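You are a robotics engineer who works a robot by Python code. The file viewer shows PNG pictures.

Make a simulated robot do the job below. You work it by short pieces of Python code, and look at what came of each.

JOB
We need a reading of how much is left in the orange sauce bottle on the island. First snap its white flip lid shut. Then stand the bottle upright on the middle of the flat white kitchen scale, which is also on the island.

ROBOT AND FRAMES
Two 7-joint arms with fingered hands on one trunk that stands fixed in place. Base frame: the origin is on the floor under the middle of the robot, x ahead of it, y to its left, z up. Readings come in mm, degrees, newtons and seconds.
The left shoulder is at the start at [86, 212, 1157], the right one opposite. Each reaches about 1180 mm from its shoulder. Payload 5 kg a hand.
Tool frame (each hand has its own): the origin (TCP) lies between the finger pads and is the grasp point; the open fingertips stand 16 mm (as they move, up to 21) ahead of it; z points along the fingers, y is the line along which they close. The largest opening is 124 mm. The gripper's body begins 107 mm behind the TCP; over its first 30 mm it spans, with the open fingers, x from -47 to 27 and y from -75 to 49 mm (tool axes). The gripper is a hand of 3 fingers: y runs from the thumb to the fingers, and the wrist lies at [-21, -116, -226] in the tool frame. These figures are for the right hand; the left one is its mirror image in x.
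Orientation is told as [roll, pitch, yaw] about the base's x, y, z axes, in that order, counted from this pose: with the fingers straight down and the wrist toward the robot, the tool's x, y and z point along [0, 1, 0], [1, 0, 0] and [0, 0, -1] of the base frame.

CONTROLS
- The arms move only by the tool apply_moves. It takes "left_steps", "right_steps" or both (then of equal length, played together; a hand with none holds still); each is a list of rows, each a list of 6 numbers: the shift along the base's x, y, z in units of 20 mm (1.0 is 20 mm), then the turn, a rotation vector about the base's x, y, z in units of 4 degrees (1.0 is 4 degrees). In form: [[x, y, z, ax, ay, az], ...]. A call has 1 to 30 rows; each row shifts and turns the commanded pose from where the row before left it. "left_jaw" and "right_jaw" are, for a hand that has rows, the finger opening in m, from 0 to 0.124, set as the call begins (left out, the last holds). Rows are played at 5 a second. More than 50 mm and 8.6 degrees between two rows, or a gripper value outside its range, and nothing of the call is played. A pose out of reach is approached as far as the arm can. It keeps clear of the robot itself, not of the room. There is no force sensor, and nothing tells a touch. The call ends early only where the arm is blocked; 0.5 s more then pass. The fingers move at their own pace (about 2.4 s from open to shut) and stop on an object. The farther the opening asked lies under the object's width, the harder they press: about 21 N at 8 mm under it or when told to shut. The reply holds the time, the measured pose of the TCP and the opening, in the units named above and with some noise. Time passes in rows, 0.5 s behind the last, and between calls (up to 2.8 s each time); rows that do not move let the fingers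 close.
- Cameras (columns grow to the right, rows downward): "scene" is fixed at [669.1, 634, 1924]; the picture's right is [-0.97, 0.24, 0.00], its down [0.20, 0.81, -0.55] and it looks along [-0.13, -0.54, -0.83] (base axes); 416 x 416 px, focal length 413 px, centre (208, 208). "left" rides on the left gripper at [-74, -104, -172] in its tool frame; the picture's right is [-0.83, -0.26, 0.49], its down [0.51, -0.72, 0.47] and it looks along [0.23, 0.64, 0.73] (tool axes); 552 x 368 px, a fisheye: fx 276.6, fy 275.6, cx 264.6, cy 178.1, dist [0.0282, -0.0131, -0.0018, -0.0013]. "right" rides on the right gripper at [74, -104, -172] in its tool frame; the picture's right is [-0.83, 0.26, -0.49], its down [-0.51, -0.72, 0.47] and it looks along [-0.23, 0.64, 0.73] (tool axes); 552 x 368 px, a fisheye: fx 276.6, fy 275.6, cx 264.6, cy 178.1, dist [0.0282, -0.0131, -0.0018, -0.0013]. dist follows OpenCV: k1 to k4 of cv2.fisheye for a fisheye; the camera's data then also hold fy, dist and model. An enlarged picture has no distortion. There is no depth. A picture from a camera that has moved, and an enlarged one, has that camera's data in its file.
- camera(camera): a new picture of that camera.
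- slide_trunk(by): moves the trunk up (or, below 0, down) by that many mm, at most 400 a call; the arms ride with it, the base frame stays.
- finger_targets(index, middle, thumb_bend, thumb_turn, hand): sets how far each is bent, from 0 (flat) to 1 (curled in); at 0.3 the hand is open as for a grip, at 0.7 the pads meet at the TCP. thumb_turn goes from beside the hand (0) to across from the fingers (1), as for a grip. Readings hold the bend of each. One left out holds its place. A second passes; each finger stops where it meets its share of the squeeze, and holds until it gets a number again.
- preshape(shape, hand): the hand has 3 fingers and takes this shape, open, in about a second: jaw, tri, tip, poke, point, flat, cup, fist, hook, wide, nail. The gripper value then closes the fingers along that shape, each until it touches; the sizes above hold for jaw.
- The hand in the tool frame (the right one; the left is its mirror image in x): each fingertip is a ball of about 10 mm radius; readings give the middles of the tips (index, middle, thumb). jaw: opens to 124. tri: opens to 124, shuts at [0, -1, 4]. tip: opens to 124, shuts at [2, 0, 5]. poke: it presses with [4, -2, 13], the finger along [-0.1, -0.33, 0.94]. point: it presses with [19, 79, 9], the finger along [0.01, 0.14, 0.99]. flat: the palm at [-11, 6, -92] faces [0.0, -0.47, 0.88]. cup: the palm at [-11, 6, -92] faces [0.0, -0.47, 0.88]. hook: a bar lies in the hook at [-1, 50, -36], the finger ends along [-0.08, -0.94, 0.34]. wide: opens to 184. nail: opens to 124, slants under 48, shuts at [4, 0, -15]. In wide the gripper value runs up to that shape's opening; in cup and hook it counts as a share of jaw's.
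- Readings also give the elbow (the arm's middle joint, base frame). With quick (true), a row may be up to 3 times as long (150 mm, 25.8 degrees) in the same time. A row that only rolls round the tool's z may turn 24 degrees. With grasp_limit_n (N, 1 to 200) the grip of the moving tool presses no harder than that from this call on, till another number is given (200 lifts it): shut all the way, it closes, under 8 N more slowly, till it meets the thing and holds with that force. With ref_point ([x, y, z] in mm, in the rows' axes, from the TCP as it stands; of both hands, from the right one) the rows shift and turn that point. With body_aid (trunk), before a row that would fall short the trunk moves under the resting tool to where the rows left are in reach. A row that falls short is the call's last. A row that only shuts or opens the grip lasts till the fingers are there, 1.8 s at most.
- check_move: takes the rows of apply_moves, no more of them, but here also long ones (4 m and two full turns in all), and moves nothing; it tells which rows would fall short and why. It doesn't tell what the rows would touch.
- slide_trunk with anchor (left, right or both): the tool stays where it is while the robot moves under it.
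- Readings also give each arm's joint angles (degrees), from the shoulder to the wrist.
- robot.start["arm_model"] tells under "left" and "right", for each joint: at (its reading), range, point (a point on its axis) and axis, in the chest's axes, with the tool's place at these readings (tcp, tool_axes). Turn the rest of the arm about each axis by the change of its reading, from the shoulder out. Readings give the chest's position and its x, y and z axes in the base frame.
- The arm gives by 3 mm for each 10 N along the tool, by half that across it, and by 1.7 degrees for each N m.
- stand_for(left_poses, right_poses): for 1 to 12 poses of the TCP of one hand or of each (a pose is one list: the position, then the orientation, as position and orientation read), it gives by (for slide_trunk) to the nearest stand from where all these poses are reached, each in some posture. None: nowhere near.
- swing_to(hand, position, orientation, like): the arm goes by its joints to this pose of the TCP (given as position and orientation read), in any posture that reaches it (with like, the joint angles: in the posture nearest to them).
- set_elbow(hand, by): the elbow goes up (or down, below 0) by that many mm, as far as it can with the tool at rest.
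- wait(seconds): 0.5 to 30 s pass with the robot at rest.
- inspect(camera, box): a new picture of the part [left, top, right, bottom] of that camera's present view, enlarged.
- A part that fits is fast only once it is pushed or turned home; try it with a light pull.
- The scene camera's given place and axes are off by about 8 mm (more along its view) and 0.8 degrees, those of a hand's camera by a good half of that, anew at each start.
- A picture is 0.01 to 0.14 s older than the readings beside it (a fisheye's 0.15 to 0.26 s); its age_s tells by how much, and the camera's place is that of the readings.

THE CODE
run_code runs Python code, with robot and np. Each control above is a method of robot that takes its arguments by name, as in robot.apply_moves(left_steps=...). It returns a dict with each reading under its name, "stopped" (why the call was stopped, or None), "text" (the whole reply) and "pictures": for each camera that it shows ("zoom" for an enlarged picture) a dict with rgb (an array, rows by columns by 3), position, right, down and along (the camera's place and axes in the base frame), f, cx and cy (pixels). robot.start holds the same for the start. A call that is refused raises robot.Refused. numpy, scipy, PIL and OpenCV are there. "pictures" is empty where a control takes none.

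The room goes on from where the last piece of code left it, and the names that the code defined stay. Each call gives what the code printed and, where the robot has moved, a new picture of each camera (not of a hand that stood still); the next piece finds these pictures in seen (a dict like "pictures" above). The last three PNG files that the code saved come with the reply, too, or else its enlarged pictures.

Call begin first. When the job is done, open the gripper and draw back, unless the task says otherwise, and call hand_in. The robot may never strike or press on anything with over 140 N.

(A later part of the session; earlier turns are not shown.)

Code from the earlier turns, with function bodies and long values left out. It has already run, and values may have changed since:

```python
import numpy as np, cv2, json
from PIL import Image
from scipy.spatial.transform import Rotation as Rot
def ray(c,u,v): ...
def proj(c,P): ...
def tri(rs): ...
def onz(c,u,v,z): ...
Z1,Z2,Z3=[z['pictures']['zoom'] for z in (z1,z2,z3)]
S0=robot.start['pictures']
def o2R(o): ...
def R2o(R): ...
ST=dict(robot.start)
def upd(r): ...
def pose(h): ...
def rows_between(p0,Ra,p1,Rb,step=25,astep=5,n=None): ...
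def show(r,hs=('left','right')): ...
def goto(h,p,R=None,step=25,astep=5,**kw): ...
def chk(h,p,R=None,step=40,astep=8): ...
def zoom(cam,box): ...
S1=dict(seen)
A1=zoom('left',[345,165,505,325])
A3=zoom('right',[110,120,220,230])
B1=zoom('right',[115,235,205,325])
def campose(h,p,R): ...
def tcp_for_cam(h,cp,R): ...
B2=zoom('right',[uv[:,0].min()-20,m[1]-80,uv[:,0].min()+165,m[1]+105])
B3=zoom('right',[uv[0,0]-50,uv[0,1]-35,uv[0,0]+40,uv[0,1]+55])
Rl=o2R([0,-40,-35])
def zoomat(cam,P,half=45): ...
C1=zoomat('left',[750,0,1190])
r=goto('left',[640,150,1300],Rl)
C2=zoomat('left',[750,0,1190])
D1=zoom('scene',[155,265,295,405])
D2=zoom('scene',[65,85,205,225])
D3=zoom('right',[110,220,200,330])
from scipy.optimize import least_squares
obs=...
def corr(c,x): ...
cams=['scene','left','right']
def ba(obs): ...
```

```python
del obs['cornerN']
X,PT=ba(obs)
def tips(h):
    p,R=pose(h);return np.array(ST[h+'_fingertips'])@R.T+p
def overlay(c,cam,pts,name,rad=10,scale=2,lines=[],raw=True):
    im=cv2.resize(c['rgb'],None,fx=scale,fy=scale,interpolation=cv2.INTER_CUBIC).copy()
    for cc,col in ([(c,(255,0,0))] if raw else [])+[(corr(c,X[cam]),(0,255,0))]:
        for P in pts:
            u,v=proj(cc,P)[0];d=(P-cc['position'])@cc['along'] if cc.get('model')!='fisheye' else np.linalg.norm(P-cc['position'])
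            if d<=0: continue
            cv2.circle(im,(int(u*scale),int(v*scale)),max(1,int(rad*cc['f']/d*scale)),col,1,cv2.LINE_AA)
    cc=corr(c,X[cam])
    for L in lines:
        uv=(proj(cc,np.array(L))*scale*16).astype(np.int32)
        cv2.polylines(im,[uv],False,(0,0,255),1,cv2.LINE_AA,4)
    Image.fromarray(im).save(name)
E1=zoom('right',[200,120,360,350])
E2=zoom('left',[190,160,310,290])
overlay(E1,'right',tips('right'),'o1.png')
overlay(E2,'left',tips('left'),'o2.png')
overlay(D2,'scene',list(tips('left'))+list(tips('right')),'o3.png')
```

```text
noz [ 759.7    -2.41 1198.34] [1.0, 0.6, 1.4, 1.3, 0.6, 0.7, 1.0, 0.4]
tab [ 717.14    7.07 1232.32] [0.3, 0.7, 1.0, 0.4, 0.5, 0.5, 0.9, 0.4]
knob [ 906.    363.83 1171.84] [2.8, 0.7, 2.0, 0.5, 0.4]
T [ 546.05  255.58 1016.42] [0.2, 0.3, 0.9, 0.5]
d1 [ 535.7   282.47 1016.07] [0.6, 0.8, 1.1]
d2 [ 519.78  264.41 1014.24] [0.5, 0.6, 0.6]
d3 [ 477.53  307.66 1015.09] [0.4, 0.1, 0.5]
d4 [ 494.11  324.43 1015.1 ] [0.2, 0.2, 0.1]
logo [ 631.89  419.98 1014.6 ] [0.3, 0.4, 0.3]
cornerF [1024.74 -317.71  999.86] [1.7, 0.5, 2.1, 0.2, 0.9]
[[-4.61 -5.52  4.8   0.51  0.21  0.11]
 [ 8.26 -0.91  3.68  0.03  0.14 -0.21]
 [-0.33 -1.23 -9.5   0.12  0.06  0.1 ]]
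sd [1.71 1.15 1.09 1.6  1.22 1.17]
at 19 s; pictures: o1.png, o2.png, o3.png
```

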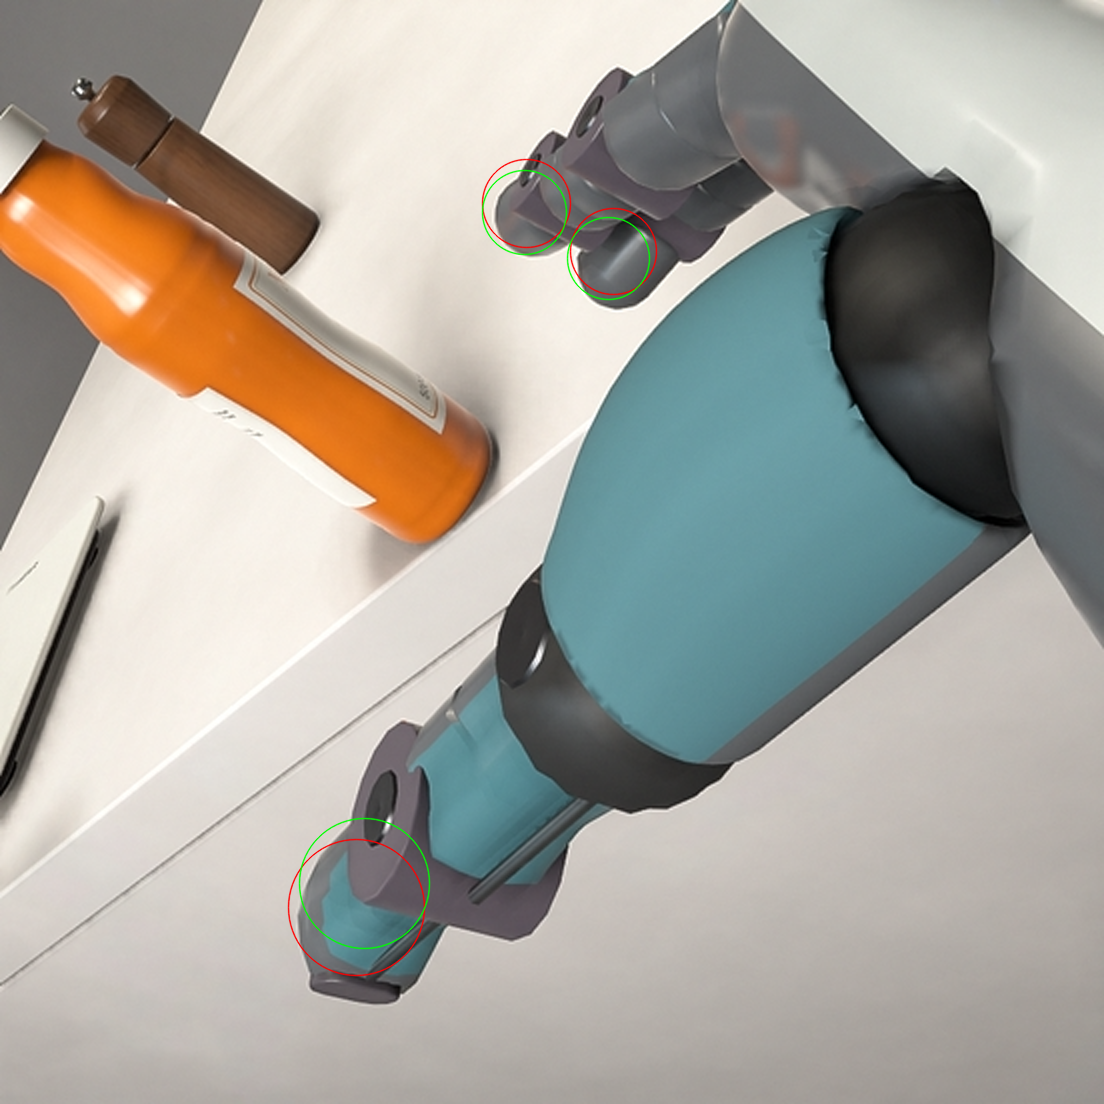

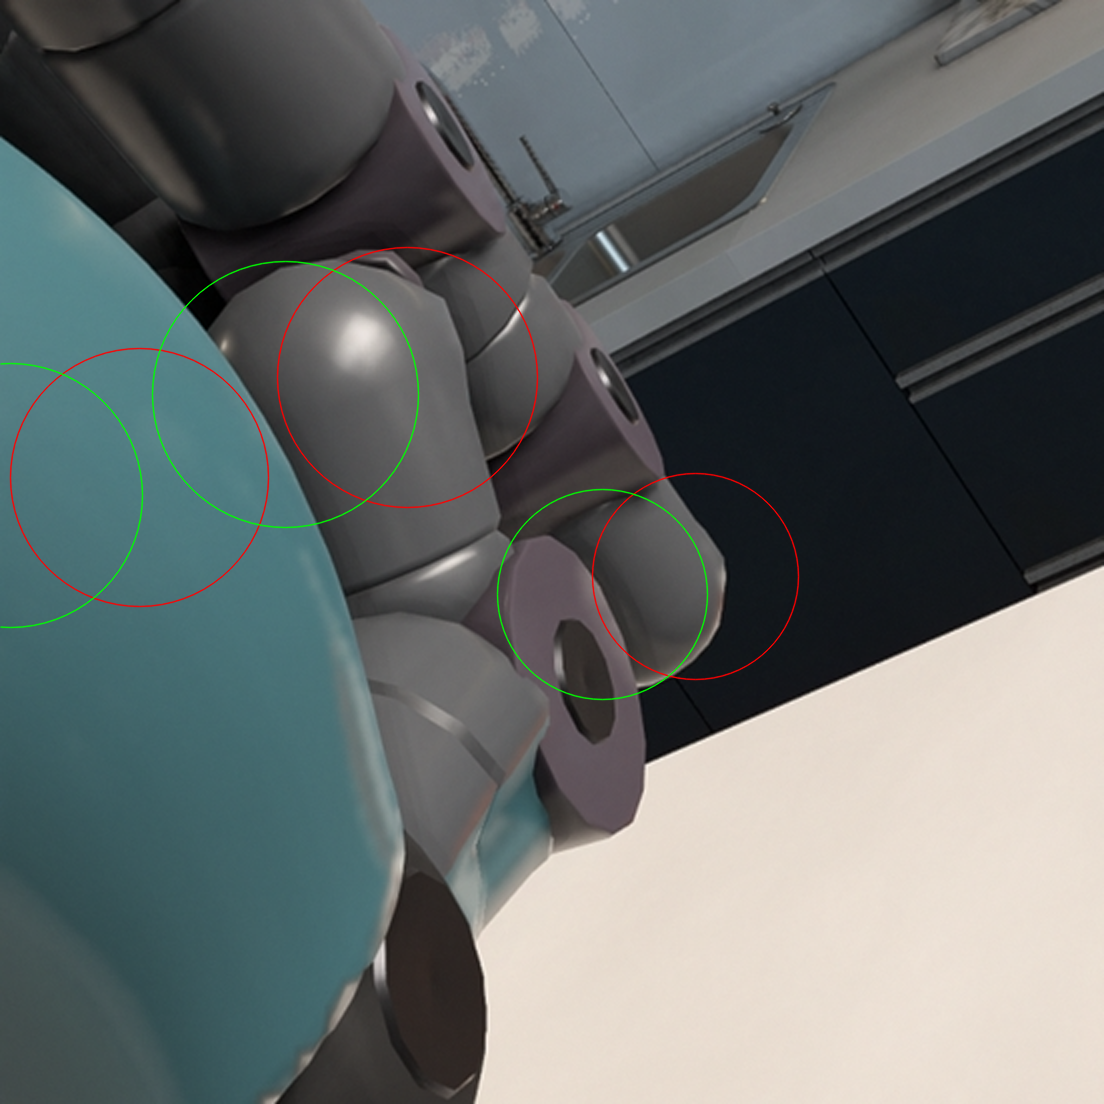

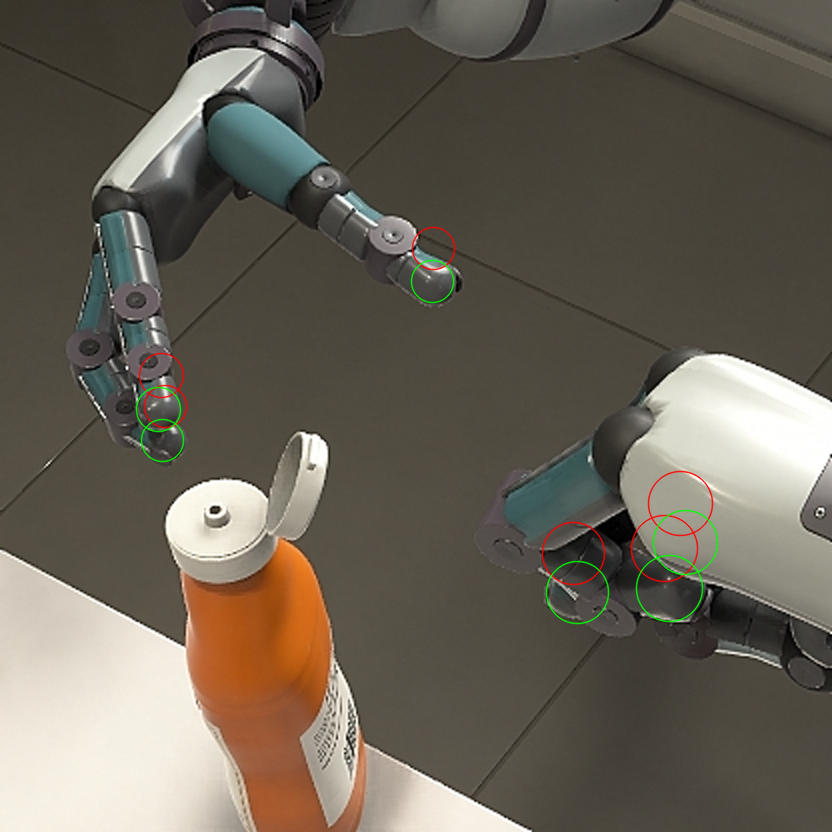

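```python
def rect(c,cam,O,U,V,ur,vr,s=4,name=None,grid=10,marks=[],rad=0):
    cc=corr(c,X[cam])
    us=np.arange(ur[0],ur[1],1/s);vs=np.arange(vr[1],vr[0],-1/s)
    uu,vv=np.meshgrid(us,vs)
    P=np.array(O)+uu[...,None]*np.array(U)+vv[...,None]*np.array(V)
    uv=proj(cc,P.reshape(-1,3)).reshape(*uu.shape,2).astype(np.float32)
    im=cv2.remap(c['rgb'],uv[...,0]-0.5,uv[...,1]-0.5,cv2.INTER_CUBIC).copy()
    ov=im.copy()
    if grid:
        for u in range(int(np.ceil(ur[0]/grid))*grid,int(ur[1]),grid):
            x=int((u-ur[0])*s);cv2.line(ov,(x,0),(x,im.shape[0]),(0,90,255),1)
            if u%(2*grid)==0: cv2.putText(im,str(u),(x+1,12),0,0.4,(0,0,160),1);cv2.putText(ov,str(u),(x+1,12),0,0.4,(0,0,160),1)
        for v in range(int(np.ceil(vr[0]/grid))*grid,int(vr[1]),grid):
            y=int((vr[1]-v)*s);cv2.line(ov,(0,y),(im.shape[1],y),(0,90,255),1)
            if v%(2*grid)==0: cv2.putText(im,str(v),(1,y-2),0,0.4,(0,0,160),1);cv2.putText(ov,str(v),(1,y-2),0,0.4,(0,0,160),1)
        im=cv2.addWeighted(im,0.7,ov,0.3,0)
    for m in marks:
        a=(np.array(m)-O)@U;b=(np.array(m)-O)@V
        cv2.circle(im,(int((a-ur[0])*s),int((vr[1]-b)*s)),max(2,int(rad*s)),(0,255,0),1,cv2.LINE_AA)
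    if name: Image.fromarray(im).save(name)
    return im
BC=PT['noz'].copy();BC[2]=0
F=PT['noz']-PT['tab'];F[2]=0;F/=np.linalg.norm(F);Hn=np.cross([0,0,1],F);UP=np.array([0,0,1.])
print(F,Hn,np.degrees(np.arctan2(F[1],F[0])))
a=rect(B2,'right',BC,F,UP,(-70,60),(980,1250),4)
b=rect(S1['left'],'left',BC,-Hn,UP,(-70,70),(980,1250),4)
Image.fromarray(np.hstack([a,b])).save('r1.png')
rect(B3,'right',BC,F,UP,(-60,40),(1160,1250),9,'r2.png',grid=5)
e1=np.array([1,1,0])/2**.5;e2=np.array([-1,1,0])/2**.5
a=rect(D1,'scene',[570,360,1015],e1,e2,(-130,130),(-110,110),3)
b=rect(A1,'left',[570,360,1015],e1,e2,(-130,130),(-110,110),3)
Image.fromarray(np.vstack([a,b])).save('r3.png')
```

```text
[ 0.98 -0.22  0.  ] [ 0.22  0.98 -0.  ] -12.55928320079084
at 19 s; pictures: r1.png, r2.png, r3.png
```

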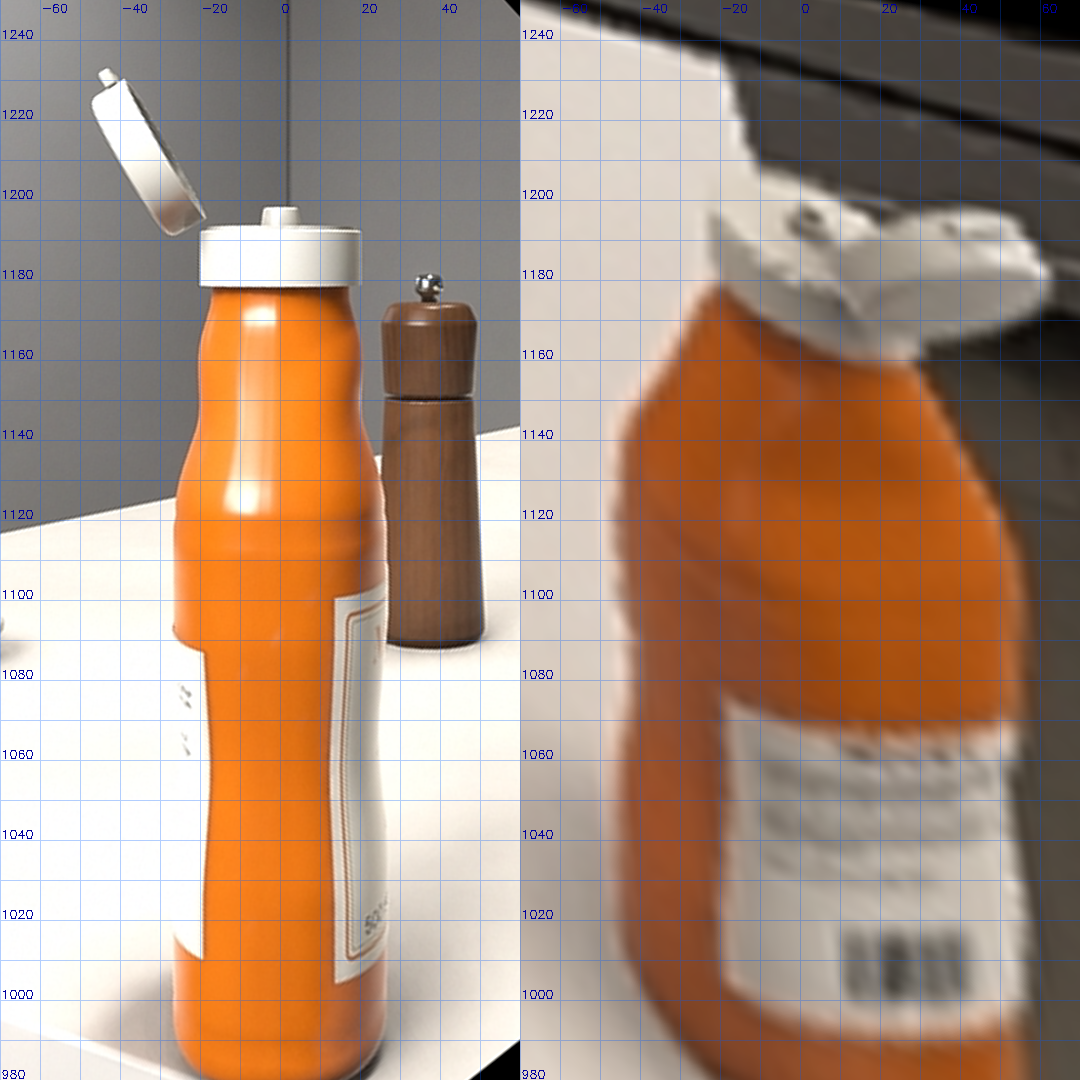

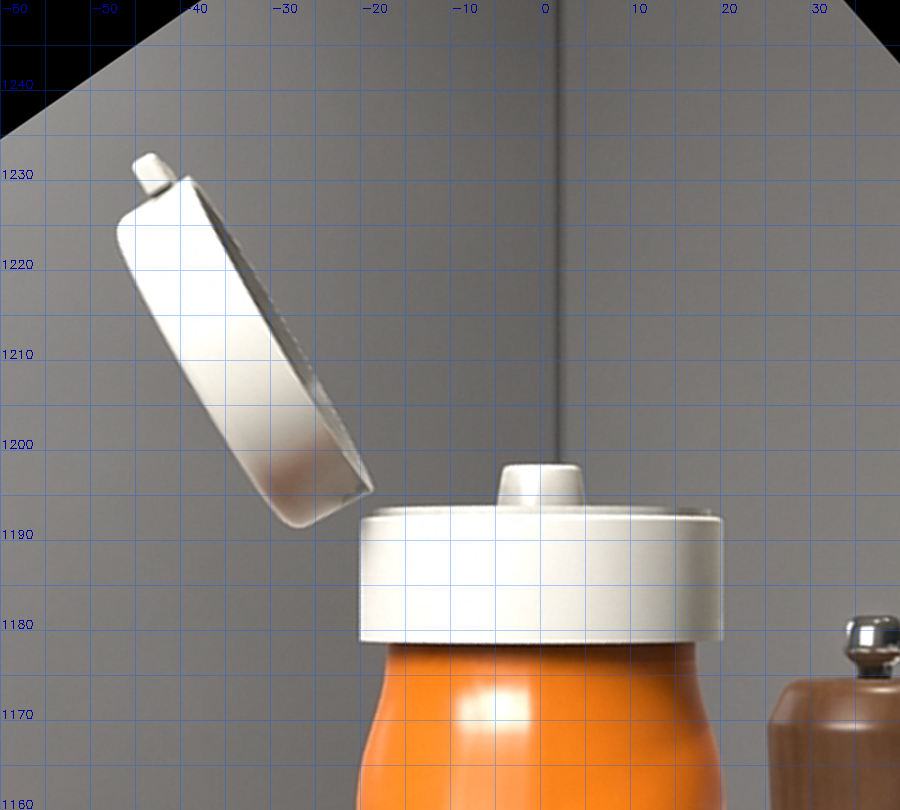

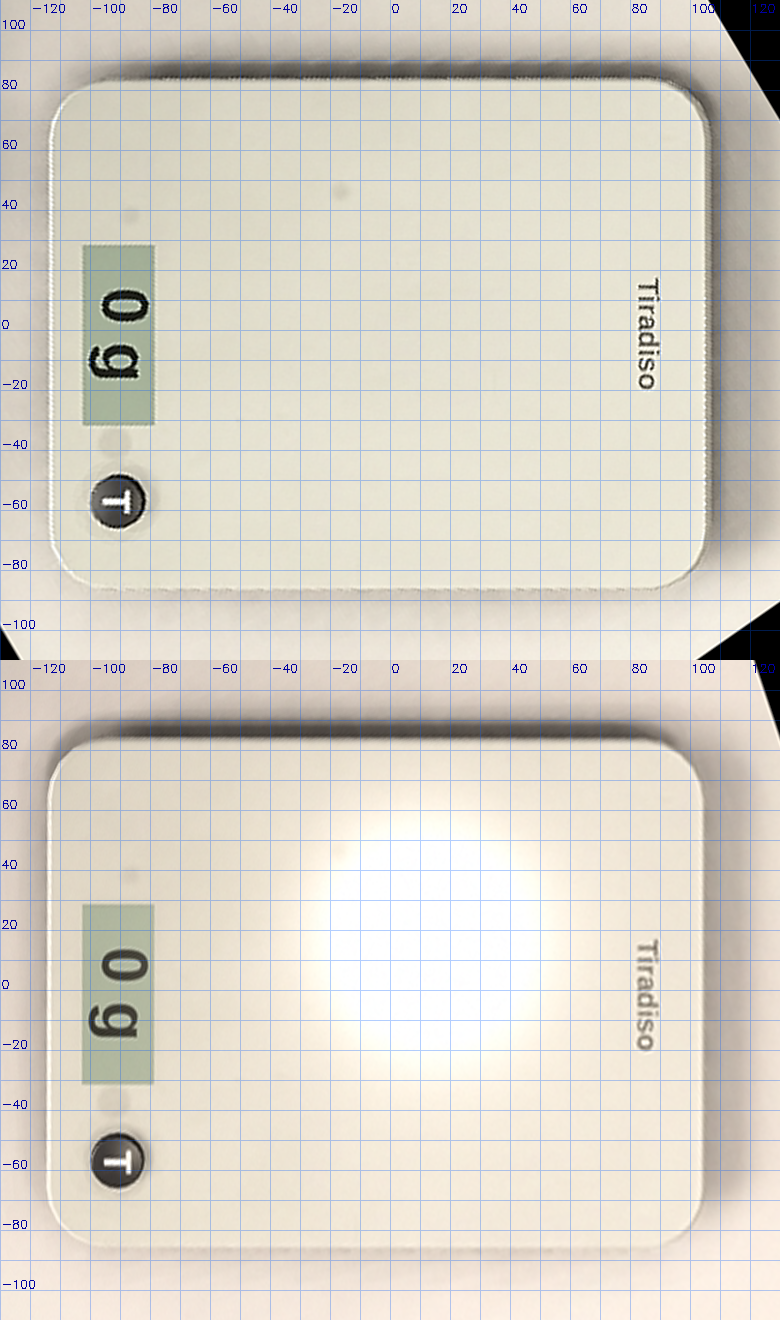

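```python
Rr=o2R([90,0,-12.5])
G=BC-8*Hn+[0,0,1098]
r=goto('right',G-170*Hn,Rr)
r=goto('right',G-70*Hn,Rr,step=15)
upd(robot.wait(seconds=0.5))
F1=zoomat('scene',G-20*Hn+[0,0,30],60)
```

```text
stopped: None t 22.0
right [718.9, -174.8, 1098.0] [90.1, 0.1, -12.3] w 123.8 elbow [235.2, -668.7, 1129.2] q [104.0, 75.5, -82.5, 122.0, -53.9, -8.4, -134.6]
stopped: None t 23.8
right [743.2, -77.6, 1098.9] [90.1, -0.4, -12.6] w 123.8 elbow [321.2, -625.0, 1148.3] q [119.8, 64.1, -99.3, 122.2, -33.2, -20.5, -152.6]
at 24 s; pictures: scene, right, 050_zoom.png
```

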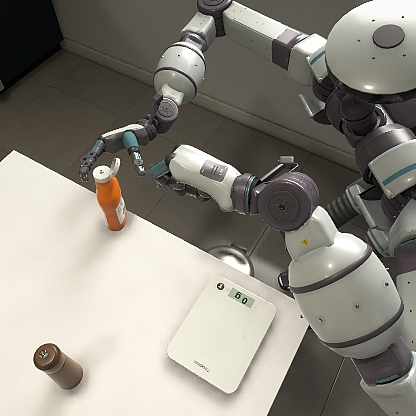

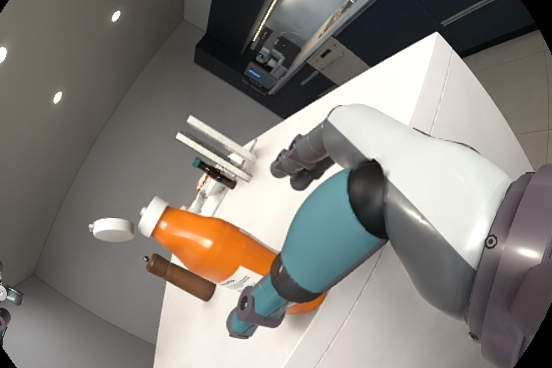

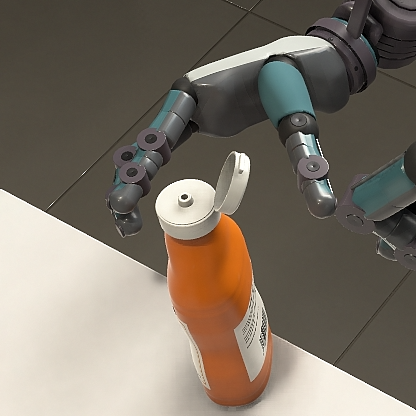

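```python
SC=np.array([570,360,0.])+0*e1-1.3*e2
def chkpath(h,wps):
    p0,Ra=pose(h);rows=[]
    for p,R,n in wps:
        rows+=rows_between(p0,Ra,p,R,n=n);p0,Ra=np.array(p,float),R
    r=robot.check_move(**{h+'_steps':rows});print(r['text'])
for yaw in(-12.5,10,30):
    Rs=o2R([90,0,yaw])
    chkpath('right',[(G,Rr,2),(G+[0,0,70],Rr,2),(SC-8*Rs[:,2]+[0,0,1168],Rs,16),(SC-8*Rs[:,2]+[0,0,1115],Rs,2),(SC-150*Rs[:,2]+[0,0,1130],Rs,5)])
F2=zoomat('right',BC+[0,0,1200],55)
overlay(F2,'right',[PT['noz'],PT['tab']],'o1.png',rad=2,scale=1)
```

```text
every row is in reach
right fingertips at the last pose, as now bent (base frame): [[610.0, 200.0, 1138.0], [611.0, 201.0, 1113.0], [469.0, 229.0, 1129.0]]
every row is in reach
right fingertips at the last pose, as now bent (base frame): [[667.0, 226.0, 1138.0], [668.0, 227.0, 1113.0], [526.0, 199.0, 1129.0]]
every row is in reach
right fingertips at the last pose, as now bent (base frame): [[707.0, 266.0, 1138.0], [707.0, 267.0, 1113.0], [584.0, 192.0, 1129.0]]
at 24 s; pictures: scene, o1.png
```

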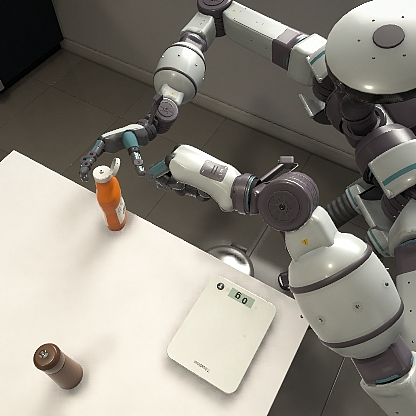

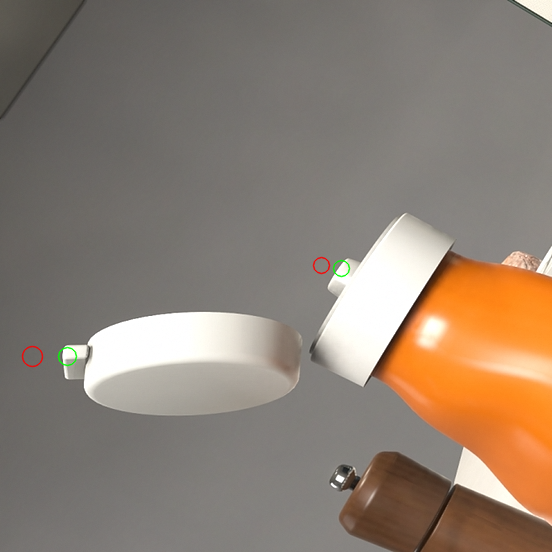

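```python
obs['noz'].append(('right',F2,337,274));obs['tab'].append(('right',F2,64,363));obs['knob'].append(('right',F2,342,477))
obs['noz'].append(('scene',F1,185,197))
X,PT=ba(obs)
BC=PT['noz'].copy();BC[2]=0
G=BC-7*Hn+[0,0,1098]
r=goto('right',G,Rr,step=10)
r=upd(robot.apply_moves(right_steps=[[0]*6]*3,right_jaw=0.072,grasp_limit_n=6))
upd(robot.wait(seconds=1));show(ST,('right',));print(G,ST['right_fingertips'])
print((tips('right')-BC)@np.array([F,Hn,UP]).T)
F3=zoomat('scene',G+[0,0,30],45)
```

```text
noz [ 760.36   -1.67 1198.96] [0.8, 0.7, 1.3, 1.4, 1.2, 0.5, 1.1, 0.4, 0.5, 0.6]
tab [ 717.84    7.82 1232.9 ] [0.3, 1.0, 1.1, 0.5, 1.2, 0.4, 0.8, 0.4, 0.4]
knob [ 905.63  365.03 1173.06] [3.9, 0.5, 1.8, 0.6, 0.6, 1.5]
T [ 546.38  256.48 1017.11] [0.2, 0.3, 0.8, 0.4]
d1 [ 536.01  283.38 1016.78] [0.6, 0.8, 1.1]
d2 [ 520.11  265.29 1014.9 ] [0.5, 0.5, 0.6]
d3 [ 477.79  308.5  1015.77] [0.4, 0.1, 0.4]
d4 [ 494.35  325.3  1015.83] [0.3, 0.3, 0.1]
logo [ 632.05  421.03 1015.58] [0.3, 0.3, 0.3]
cornerF [1025.07 -316.18 1000.61] [2.0, 0.6, 1.9, 0.2, 0.8]
[[-4.91 -5.26  3.6   0.5   0.2   0.05]
 [ 7.06 -1.21  3.49 -0.02  0.12 -0.23]
 [ 0.22 -2.7  -8.76  0.1  -0.07  0.04]]
sd [1.69 0.97 0.94 1.58 1.03 1.05]
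stopped: None t 26.3
right [760.3, -10.5, 1097.1] [90.2, 0.0, -12.6] w 123.8 elbow [386.2, -587.7, 1155.2] q [123.6, 55.5, -102.4, 120.7, -25.9, -27.1, -157.1]
stopped: None t 29.0
right [760.1, -10.0, 1097.3] [90.2, 0.0, -12.6] w 71.6 elbow [385.3, -585.4, 1156.6] q [123.7, 55.4, -102.4, 120.7, -25.9, -27.2, -157.1]
[ 758.83   -8.51 1098.  ] [[8.0, 45.5, 4.9], [-15.3, 45.6, 5.3], [0.3, -46.4, 4.6]]
[[  47.06   -3.34 1105.32]
 [  47.16   -2.86 1082.02]
 [ -44.84   -3.55 1097.62]]
at 29 s; pictures: scene, right, 062_zoom.png
```

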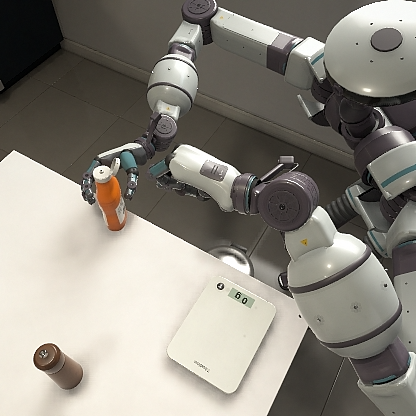

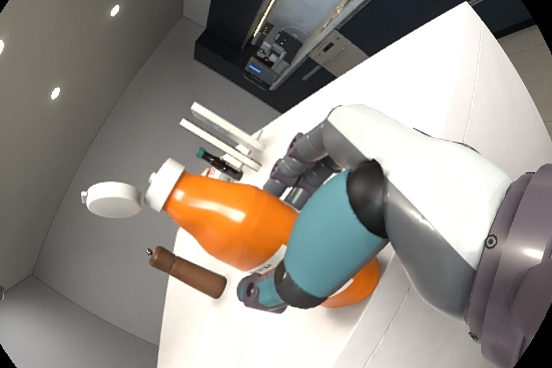

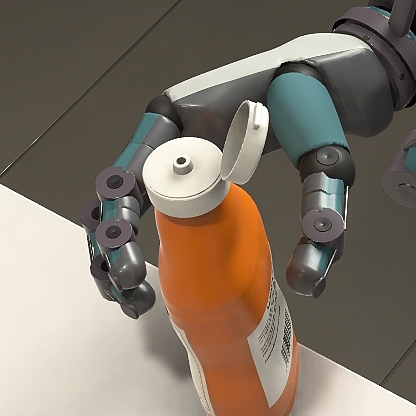

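```python
p,R=pose('right')
r=goto('right',p+4*Hn-1.2*F+[0,0,1],Rr)
r=upd(robot.apply_moves(right_steps=[[0]*6]*6,right_jaw=0.0,grasp_limit_n=7))
upd(robot.wait(seconds=1.5));show(ST,('right',));print(ST['right_fingertips'],ST['right_bend'])
print((tips('right')-BC)@np.array([F,Hn,UP]).T)
F4=zoomat('scene',G+[0,0,30],45)
F5=zoomat('right',BC+[0,0,1200],65)
overlay(F5,'right',[PT['noz'],PT['tab']],'o1.png',rad=2,scale=1,raw=False)
overlay(F4,'scene',[PT['noz'],PT['tab']],'o2.png',rad=2,scale=2,raw=False)
```

```text
stopped: None t 29.7
right [759.6, -5.4, 1096.6] [89.5, 0.1, -12.1] w 71.6 elbow [387.8, -583.9, 1167.0] q [123.8, 54.8, -103.7, 120.2, -27.2, -27.1, -155.8]
stopped: None t 33.7
right [759.3, -5.9, 1097.9] [89.5, 0.0, -12.1] w 44.4 elbow [387.8, -583.9, 1167.0] q [123.8, 54.8, -103.7, 120.2, -27.2, -27.0, -155.8]
[[8.4, 30.3, 5.0], [-15.2, 30.9, 4.4], [0.3, -35.1, 3.3]] [0.56, 0.57, 0.55, 1.0]
[[  30.15    0.96 1106.26]
 [  30.75    0.16 1082.66]
 [ -35.24   -1.33 1098.17]]
at 34 s; pictures: scene, right, o1.png, o2.png
```

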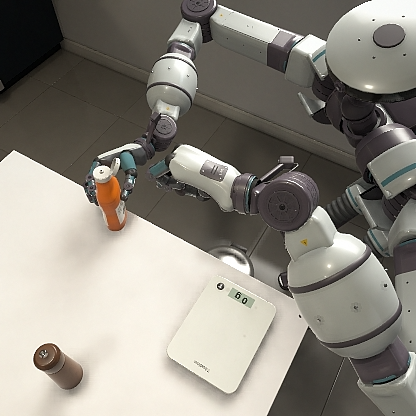

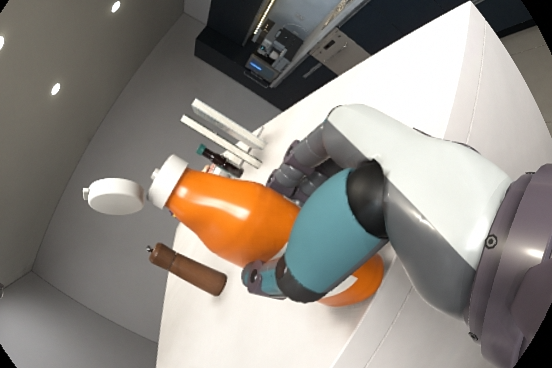

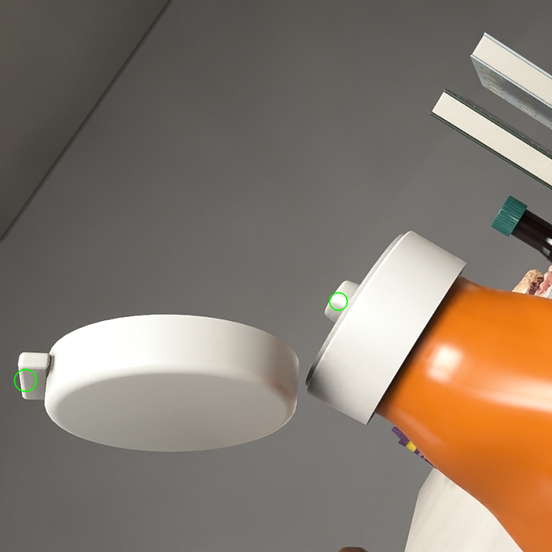

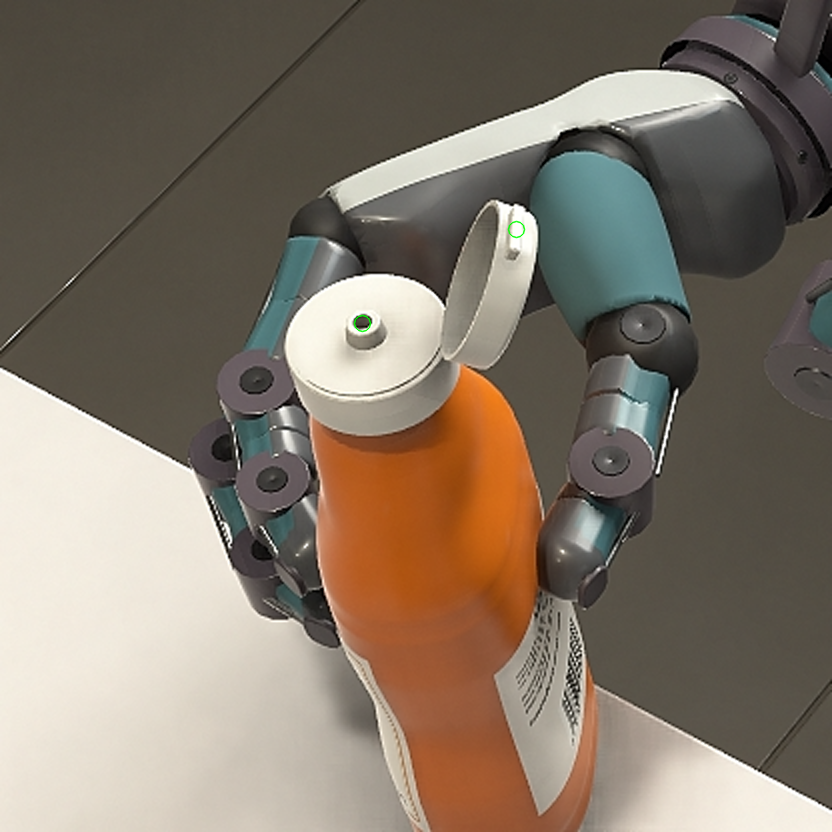

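```python
GRIP0=pose('right')
r=upd(robot.preshape(shape='point',hand='left'));upd(robot.wait(seconds=1.5));print(ST['left_fingertips'],ST['left_bend'])
def B2W(f,h,z): return BC+f*F+h*Hn+np.array([0,0,z])
def W2B(P): return (np.array(P)-BC)@np.array([F,Hn,UP]).T
tipL=np.array(ST['left_fingertips'][0])
for o in ([0,-25,-35],[0,-20,-50],[0,-10,-35]):
    R=o2R(o);d=R@[0,0.14,0.99]
    print(o,'dir',d@np.array([F,Hn,UP]).T)
    for tp in (B2W(-65,0,1212),B2W(8,0,1212)):
        p=tp-R@tipL
        print('  tcp',p,'cam',p+R@[-74,-104,-172],'wrist',p+R@[21,-116,-226],'thumbknuckle',W2B(p+R@[0,-45,-25]))
p,R=pose('right');print('right cam',p+R@[74,-104,-172])
```

```text
[[-18.9, 78.4, -0.2], [14.3, -9.0, -69.2], [-23.2, 37.1, -32.3]] [0.28, 1.0, 1.0, 0.86]
[0, -25, -35] dir [ 0.5  -0.21 -0.84]
  tcp [ 649.62   68.65 1178.69] cam [ 470.42  103.79 1290.62] wrist [ 497.31  200.94 1334.49] thumbknuckle [-170.84   64.16 1182.33]
  tcp [ 720.87   52.78 1178.69] cam [ 541.67   87.91 1290.62] wrist [ 568.56  185.06 1334.49] thumbknuckle [ -97.84   64.16 1182.33]
[0, -20, -50] dir [ 0.37 -0.29 -0.88]
  tcp [ 664.08   80.99 1185.  ] cam [ 506.76  153.35 1311.05] wrist [ 560.41  237.21 1357.69] thumbknuckle [-152.31   90.66 1193.1 ]
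  tcp [ 735.33   65.12 1185.  ] cam [ 578.01  137.48 1311.05] wrist [ 631.67  221.33 1357.69] thumbknuckle [ -79.31   90.66 1193.1 ]
[0, -10, -35] dir [ 0.29 -0.12 -0.95]
  tcp [ 644.54   72.21 1198.19] cam [ 493.73   87.47 1349.52] wrist [ 530.86  177.44 1400.61] thumbknuckle [-174.09   65.5  1215.  ]
  tcp [ 715.79   56.33 1198.19] cam [ 564.98   71.59 1349.52] wrist [ 602.11  161.57 1400.61] thumbknuckle [-101.09   65.5  1215.  ]
right cam [ 621.69 -151.64 1173.4 ]
at 37 s; pictures: scene
```

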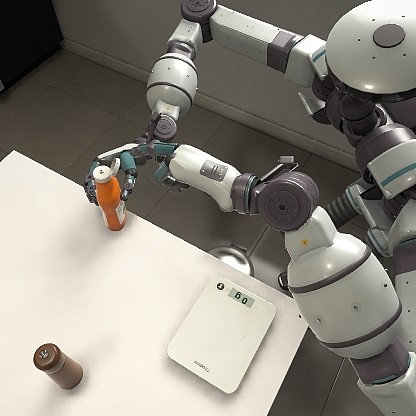

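```python
def tipgo(P,o,**kw):
    R=o2R(o);return goto('left',np.array(P)-R@tipL,R,**kw)
HG=np.array([-20,1195.])
def arc(th,s=28,off=20):
    t=np.radians(th);q=HG+s*np.array([np.cos(t),np.sin(t)])+off*np.array([-np.sin(t),np.cos(t)]);return B2W(q[0],0,q[1])
def oarc(th): return [0,float(np.interp(th,[0,60,120],[-2,-15,-28])),-35]
wps=[(B2W(-78,0,1208)-o2R(oarc(120))@tipL,o2R(oarc(120)),6)]+[(arc(t)-o2R(oarc(t))@tipL,o2R(oarc(t)),1) for t in range(120,-1,-10)]
chkpath('left',wps)
r=tipgo(B2W(-90,0,1260),oarc(120),step=20)
r=tipgo(B2W(-78,0,1208),oarc(120),step=12)
upd(robot.wait(seconds=0.5));print(ST['left_fingertips'],W2B(tips('left')))
show(ST,('right',))
H1=zoomat('scene',B2W(-40,0,1200),45)
H2=zoomat('right',B2W(-40,0,1205),75)
H3=zoomat('left',B2W(-40,0,1205),55)
overlay(H1,'scene',[tips('left')[0]],'o1.png',scale=2,raw=False)
overlay(H2,'right',[tips('left')[0]],'o2.png',scale=1,raw=False)
overlay(H3,'left',[tips('left')[0]],'o3.png',scale=1,raw=False)
```

```text
every row is in reach
left fingertips at the last pose, as now bent (base frame): [[769.0, -3.0, 1215.0], [714.0, 76.0, 1280.0], [732.0, 18.0, 1246.0]]
stopped: None t 38.5
left [628.2, 73.6, 1222.0] [0.0, -28.3, -35.0] w 0.0 elbow [374.1, 596.2, 1164.6] q [119.5, 56.3, -53.8, 132.8, 67.8, -67.1, 45.1]
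stopped: None t 40.0
left [637.8, 69.8, 1173.2] [-0.3, -27.8, -34.9] w 0.0 elbow [372.6, 594.5, 1134.5] q [114.2, 57.0, -55.4, 134.3, 62.4, -64.3, 45.7]
[[-18.9, 78.4, -0.2], [14.3, -9.0, -69.2], [-23.2, 37.1, -32.3]] [[ -78.38   -0.48 1210.03]
 [-166.82   72.15 1230.15]
 [-127.6    15.28 1219.18]]
stopped: None t 40.5
right [759.2, -5.9, 1097.8] [89.5, 0.0, -12.1] w 44.4 elbow [391.9, -585.7, 1164.8] q [125.3, 54.9, -104.0, 120.6, -25.9, -27.0, -156.4]
at 40 s; pictures: scene, left, o1.png, o2.png, o3.png
```

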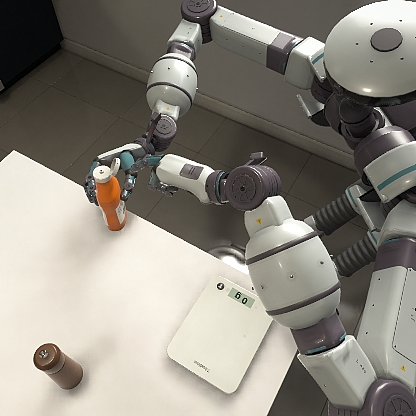

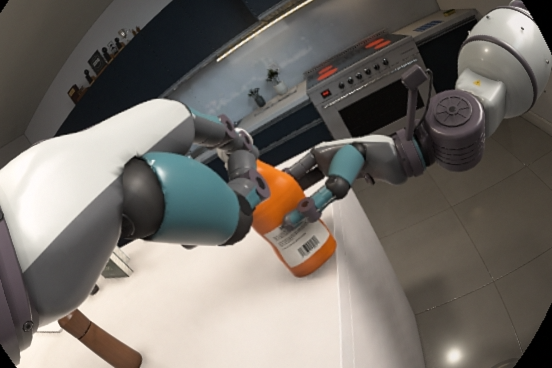

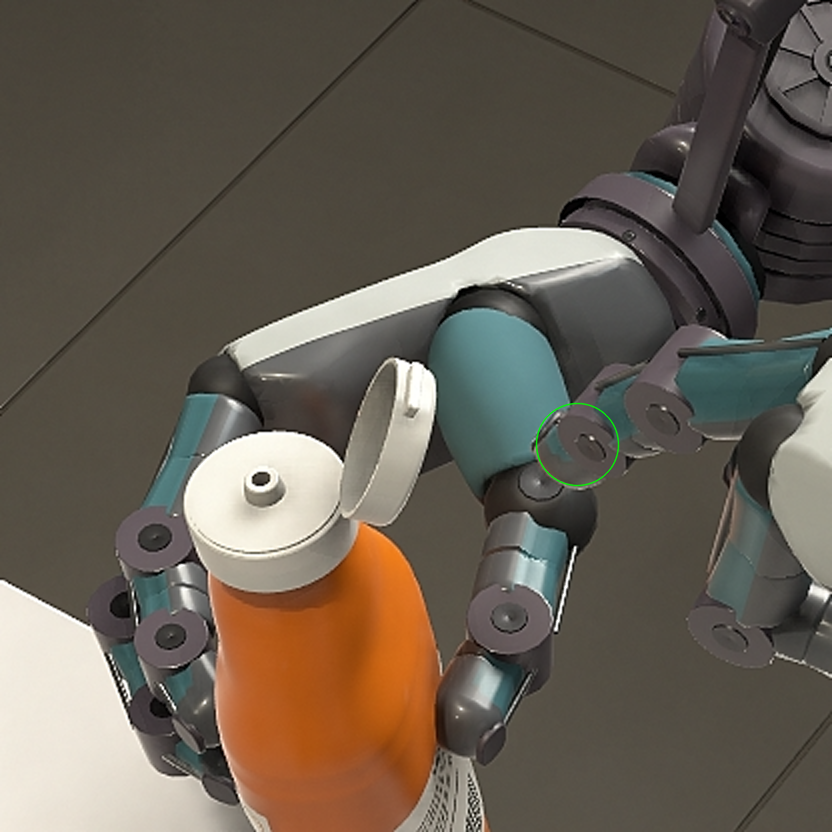

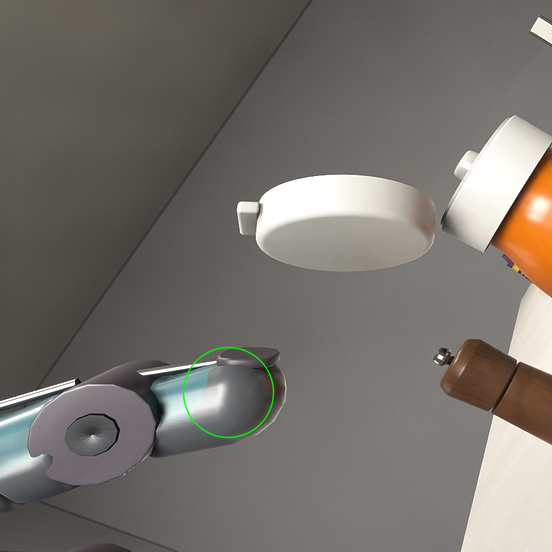

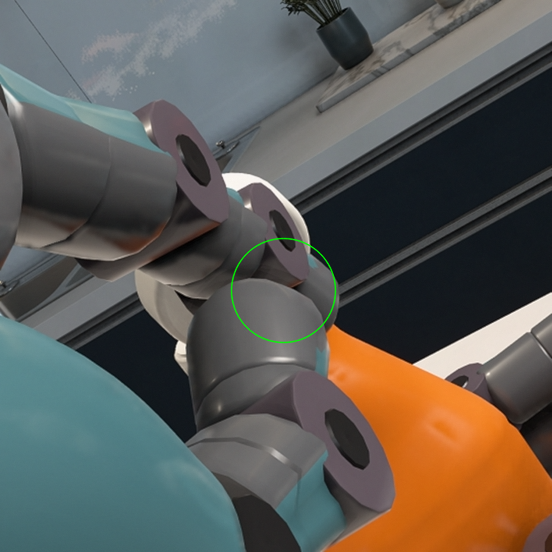

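```python
def tippath(pts,**kw):
    p0,Ra=pose('left');rows=[]
    for P,o,n in pts:
        R=o2R(o);p=np.array(P)-R@tipL
        rows+=rows_between(p0,Ra,p,R,n=n);p0,Ra=p,R
    r=upd(robot.apply_moves(left_steps=rows,**kw));print('stopped',r['stopped'],'tip',W2B(tips('left')[0]),ST['left_fingertips'][0],'R',ST['right_position'],ST['right_width']);return r
r=tippath([(arc(120),oarc(120),5)]+[(arc(t),oarc(t),1) for t in range(114,59,-6)])
upd(robot.wait(seconds=0.5))
def look():
    global H1,H2
    H1=zoomat('scene',B2W(-10,0,1200),40)
    H2=zoomat('right',B2W(-10,0,1205),55)
    rect(H2,'right',BC,F,UP,(-55,40),(1165,1255),8,'r1.png',grid=5,marks=[tips('left')[0]],rad=10)
    overlay(H1,'scene',[tips('left')[0]],'o1.png',scale=2,raw=False)
look()
```

```text
stopped None tip [ -25.31   -0.19 1227.74] [-19.5, 76.9, -0.8] R [759.2, -6.0, 1097.8] 44.4
at 44 s; pictures: scene, left, r1.png, o1.png
```

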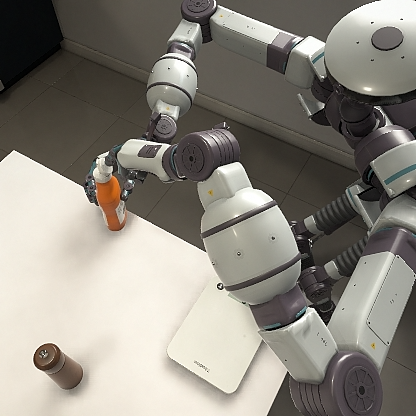

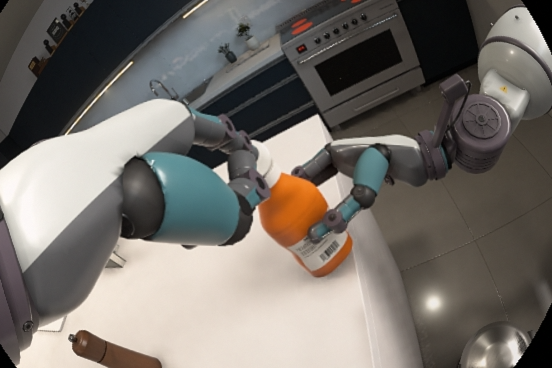

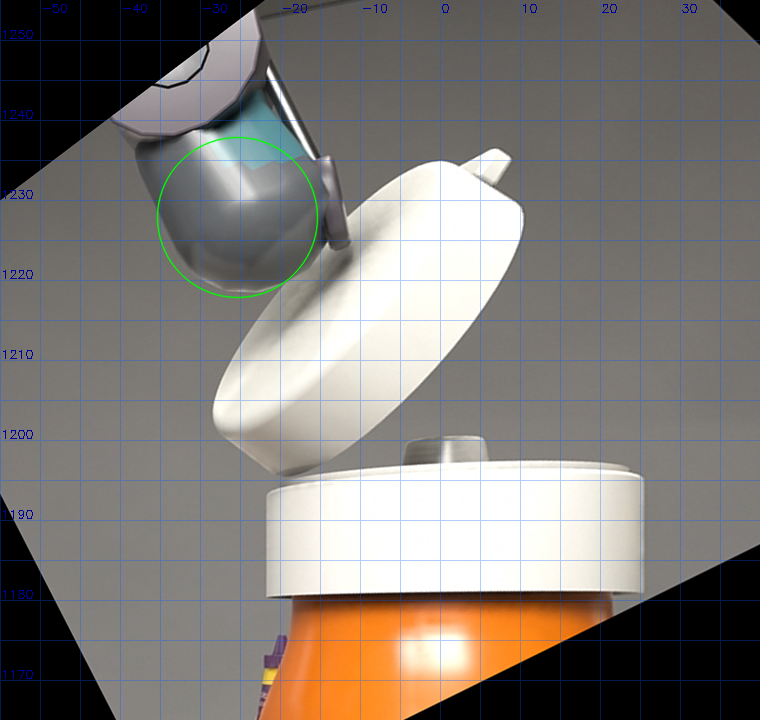

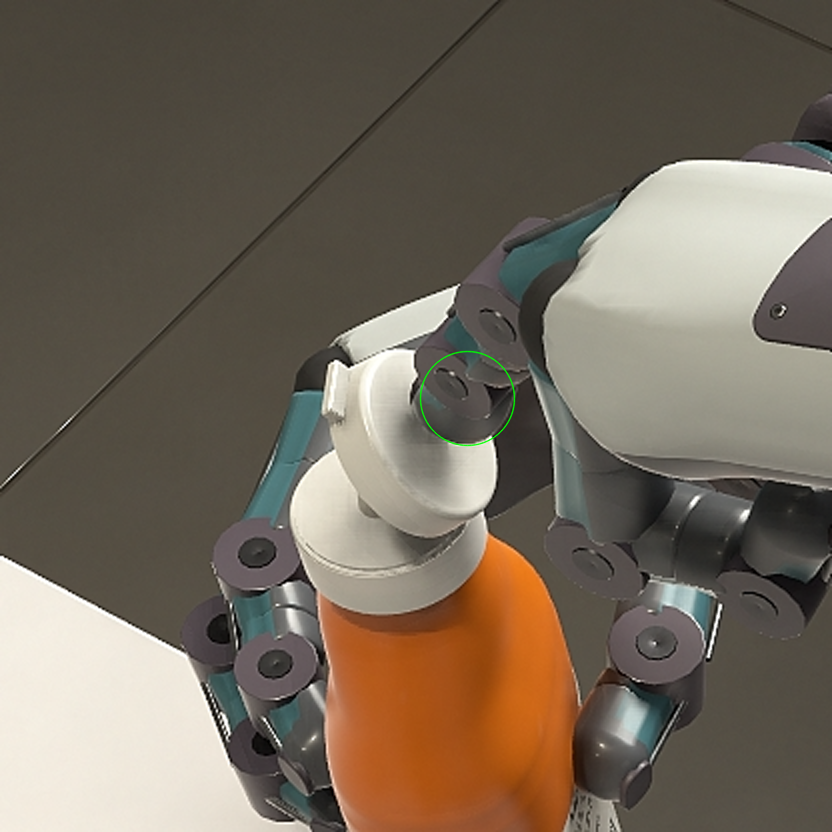

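```python
r=tippath([(arc(t,s=29),oarc(t),1) for t in range(55,9,-5)])
upd(robot.wait(seconds=0.5))
look()
```

```text
stopped None tip [   5.5     1.08 1222.4 ] [-19.5, 76.9, -0.8] R [759.3, -6.0, 1097.8] 44.4
at 47 s; pictures: scene, left, r1.png, o1.png
```

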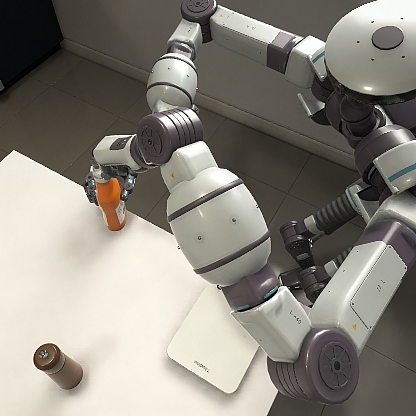

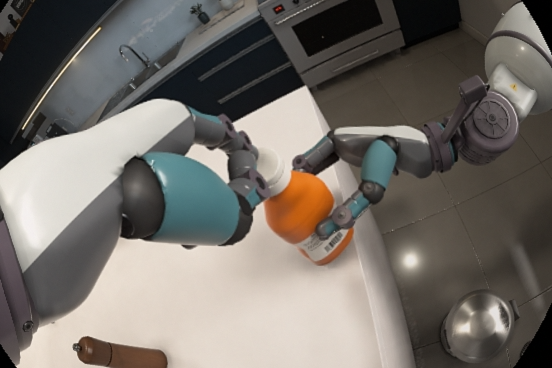

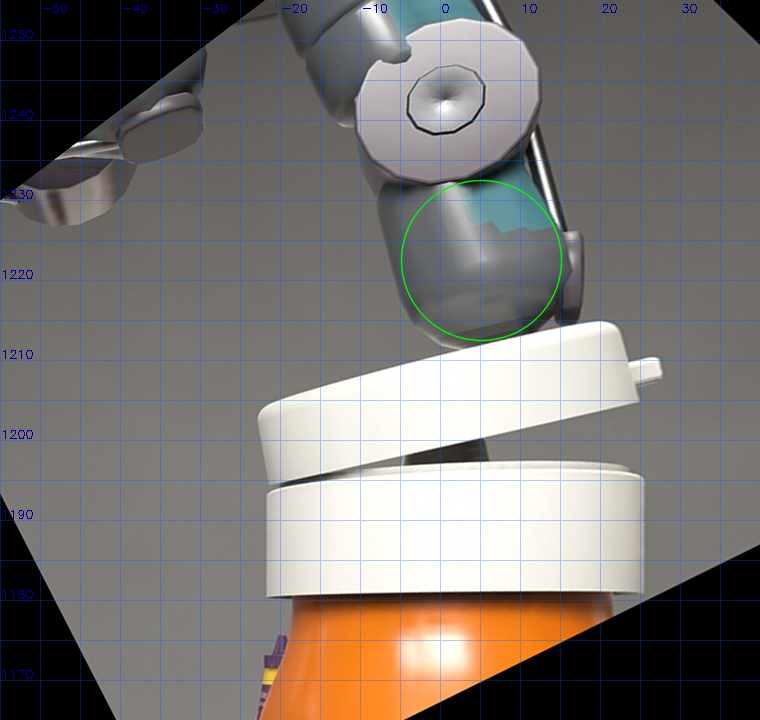

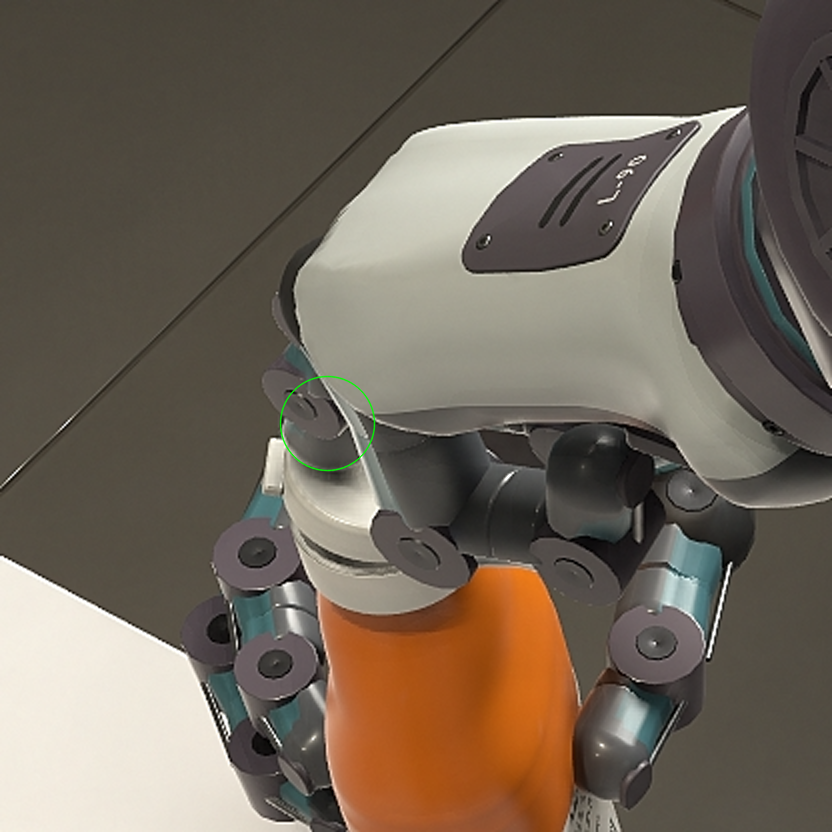

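```python
r=tippath([(B2W(8,0,1219),[0,-2,-35],3)])
ims=[]
def snap():
    c=zoomat('right',B2W(0,0,1200),40)
    return rect(c,'right',BC,F,UP,(-30,35),(1172,1232),7,grid=0,marks=[tips('left')[0]],rad=10)
ims.append(snap())
def dz(h,d,n=2,v=(0,0,1)):
    v=np.array(v,float)*d/n/20
    r=upd(robot.apply_moves(**{h+'_steps':[[float(v[0]),float(v[1]),float(v[2]),0,0,0]]*n+[[0]*6]}))
    print('stopped',r['stopped'],'tip',W2B(tips('left')[0]),ST['left_fingertips'][0],ST['left_position'],'R',ST['right_position'],ST['right_width'])
for i in range(3):
    dz('left',-3);ims.append(snap())
Image.fromarray(np.vstack([np.hstack(ims[:2]),np.hstack(ims[2:])])).save('r1.png')
```

```text
stopped None tip [   4.03    1.23 1218.31] [-19.5, 76.9, -0.8] R [759.2, -5.9, 1097.8] 44.4
stopped None tip [   3.84    0.26 1215.25] [-19.5, 76.9, -0.8] [712.4, 57.8, 1212.2] R [759.2, -5.9, 1097.8] 44.4
stopped None tip [   6.81    0.39 1212.69] [-18.2, 78.1, -0.1] [713.7, 57.0, 1209.9] R [759.2, -5.9, 1097.9] 44.4
stopped None tip [   6.35    0.2  1212.2 ] [-17.5, 77.9, -0.2] [713.0, 56.2, 1208.5] R [759.2, -6.0, 1097.9] 44.4
at 50 s; pictures: scene, left, r1.png
```

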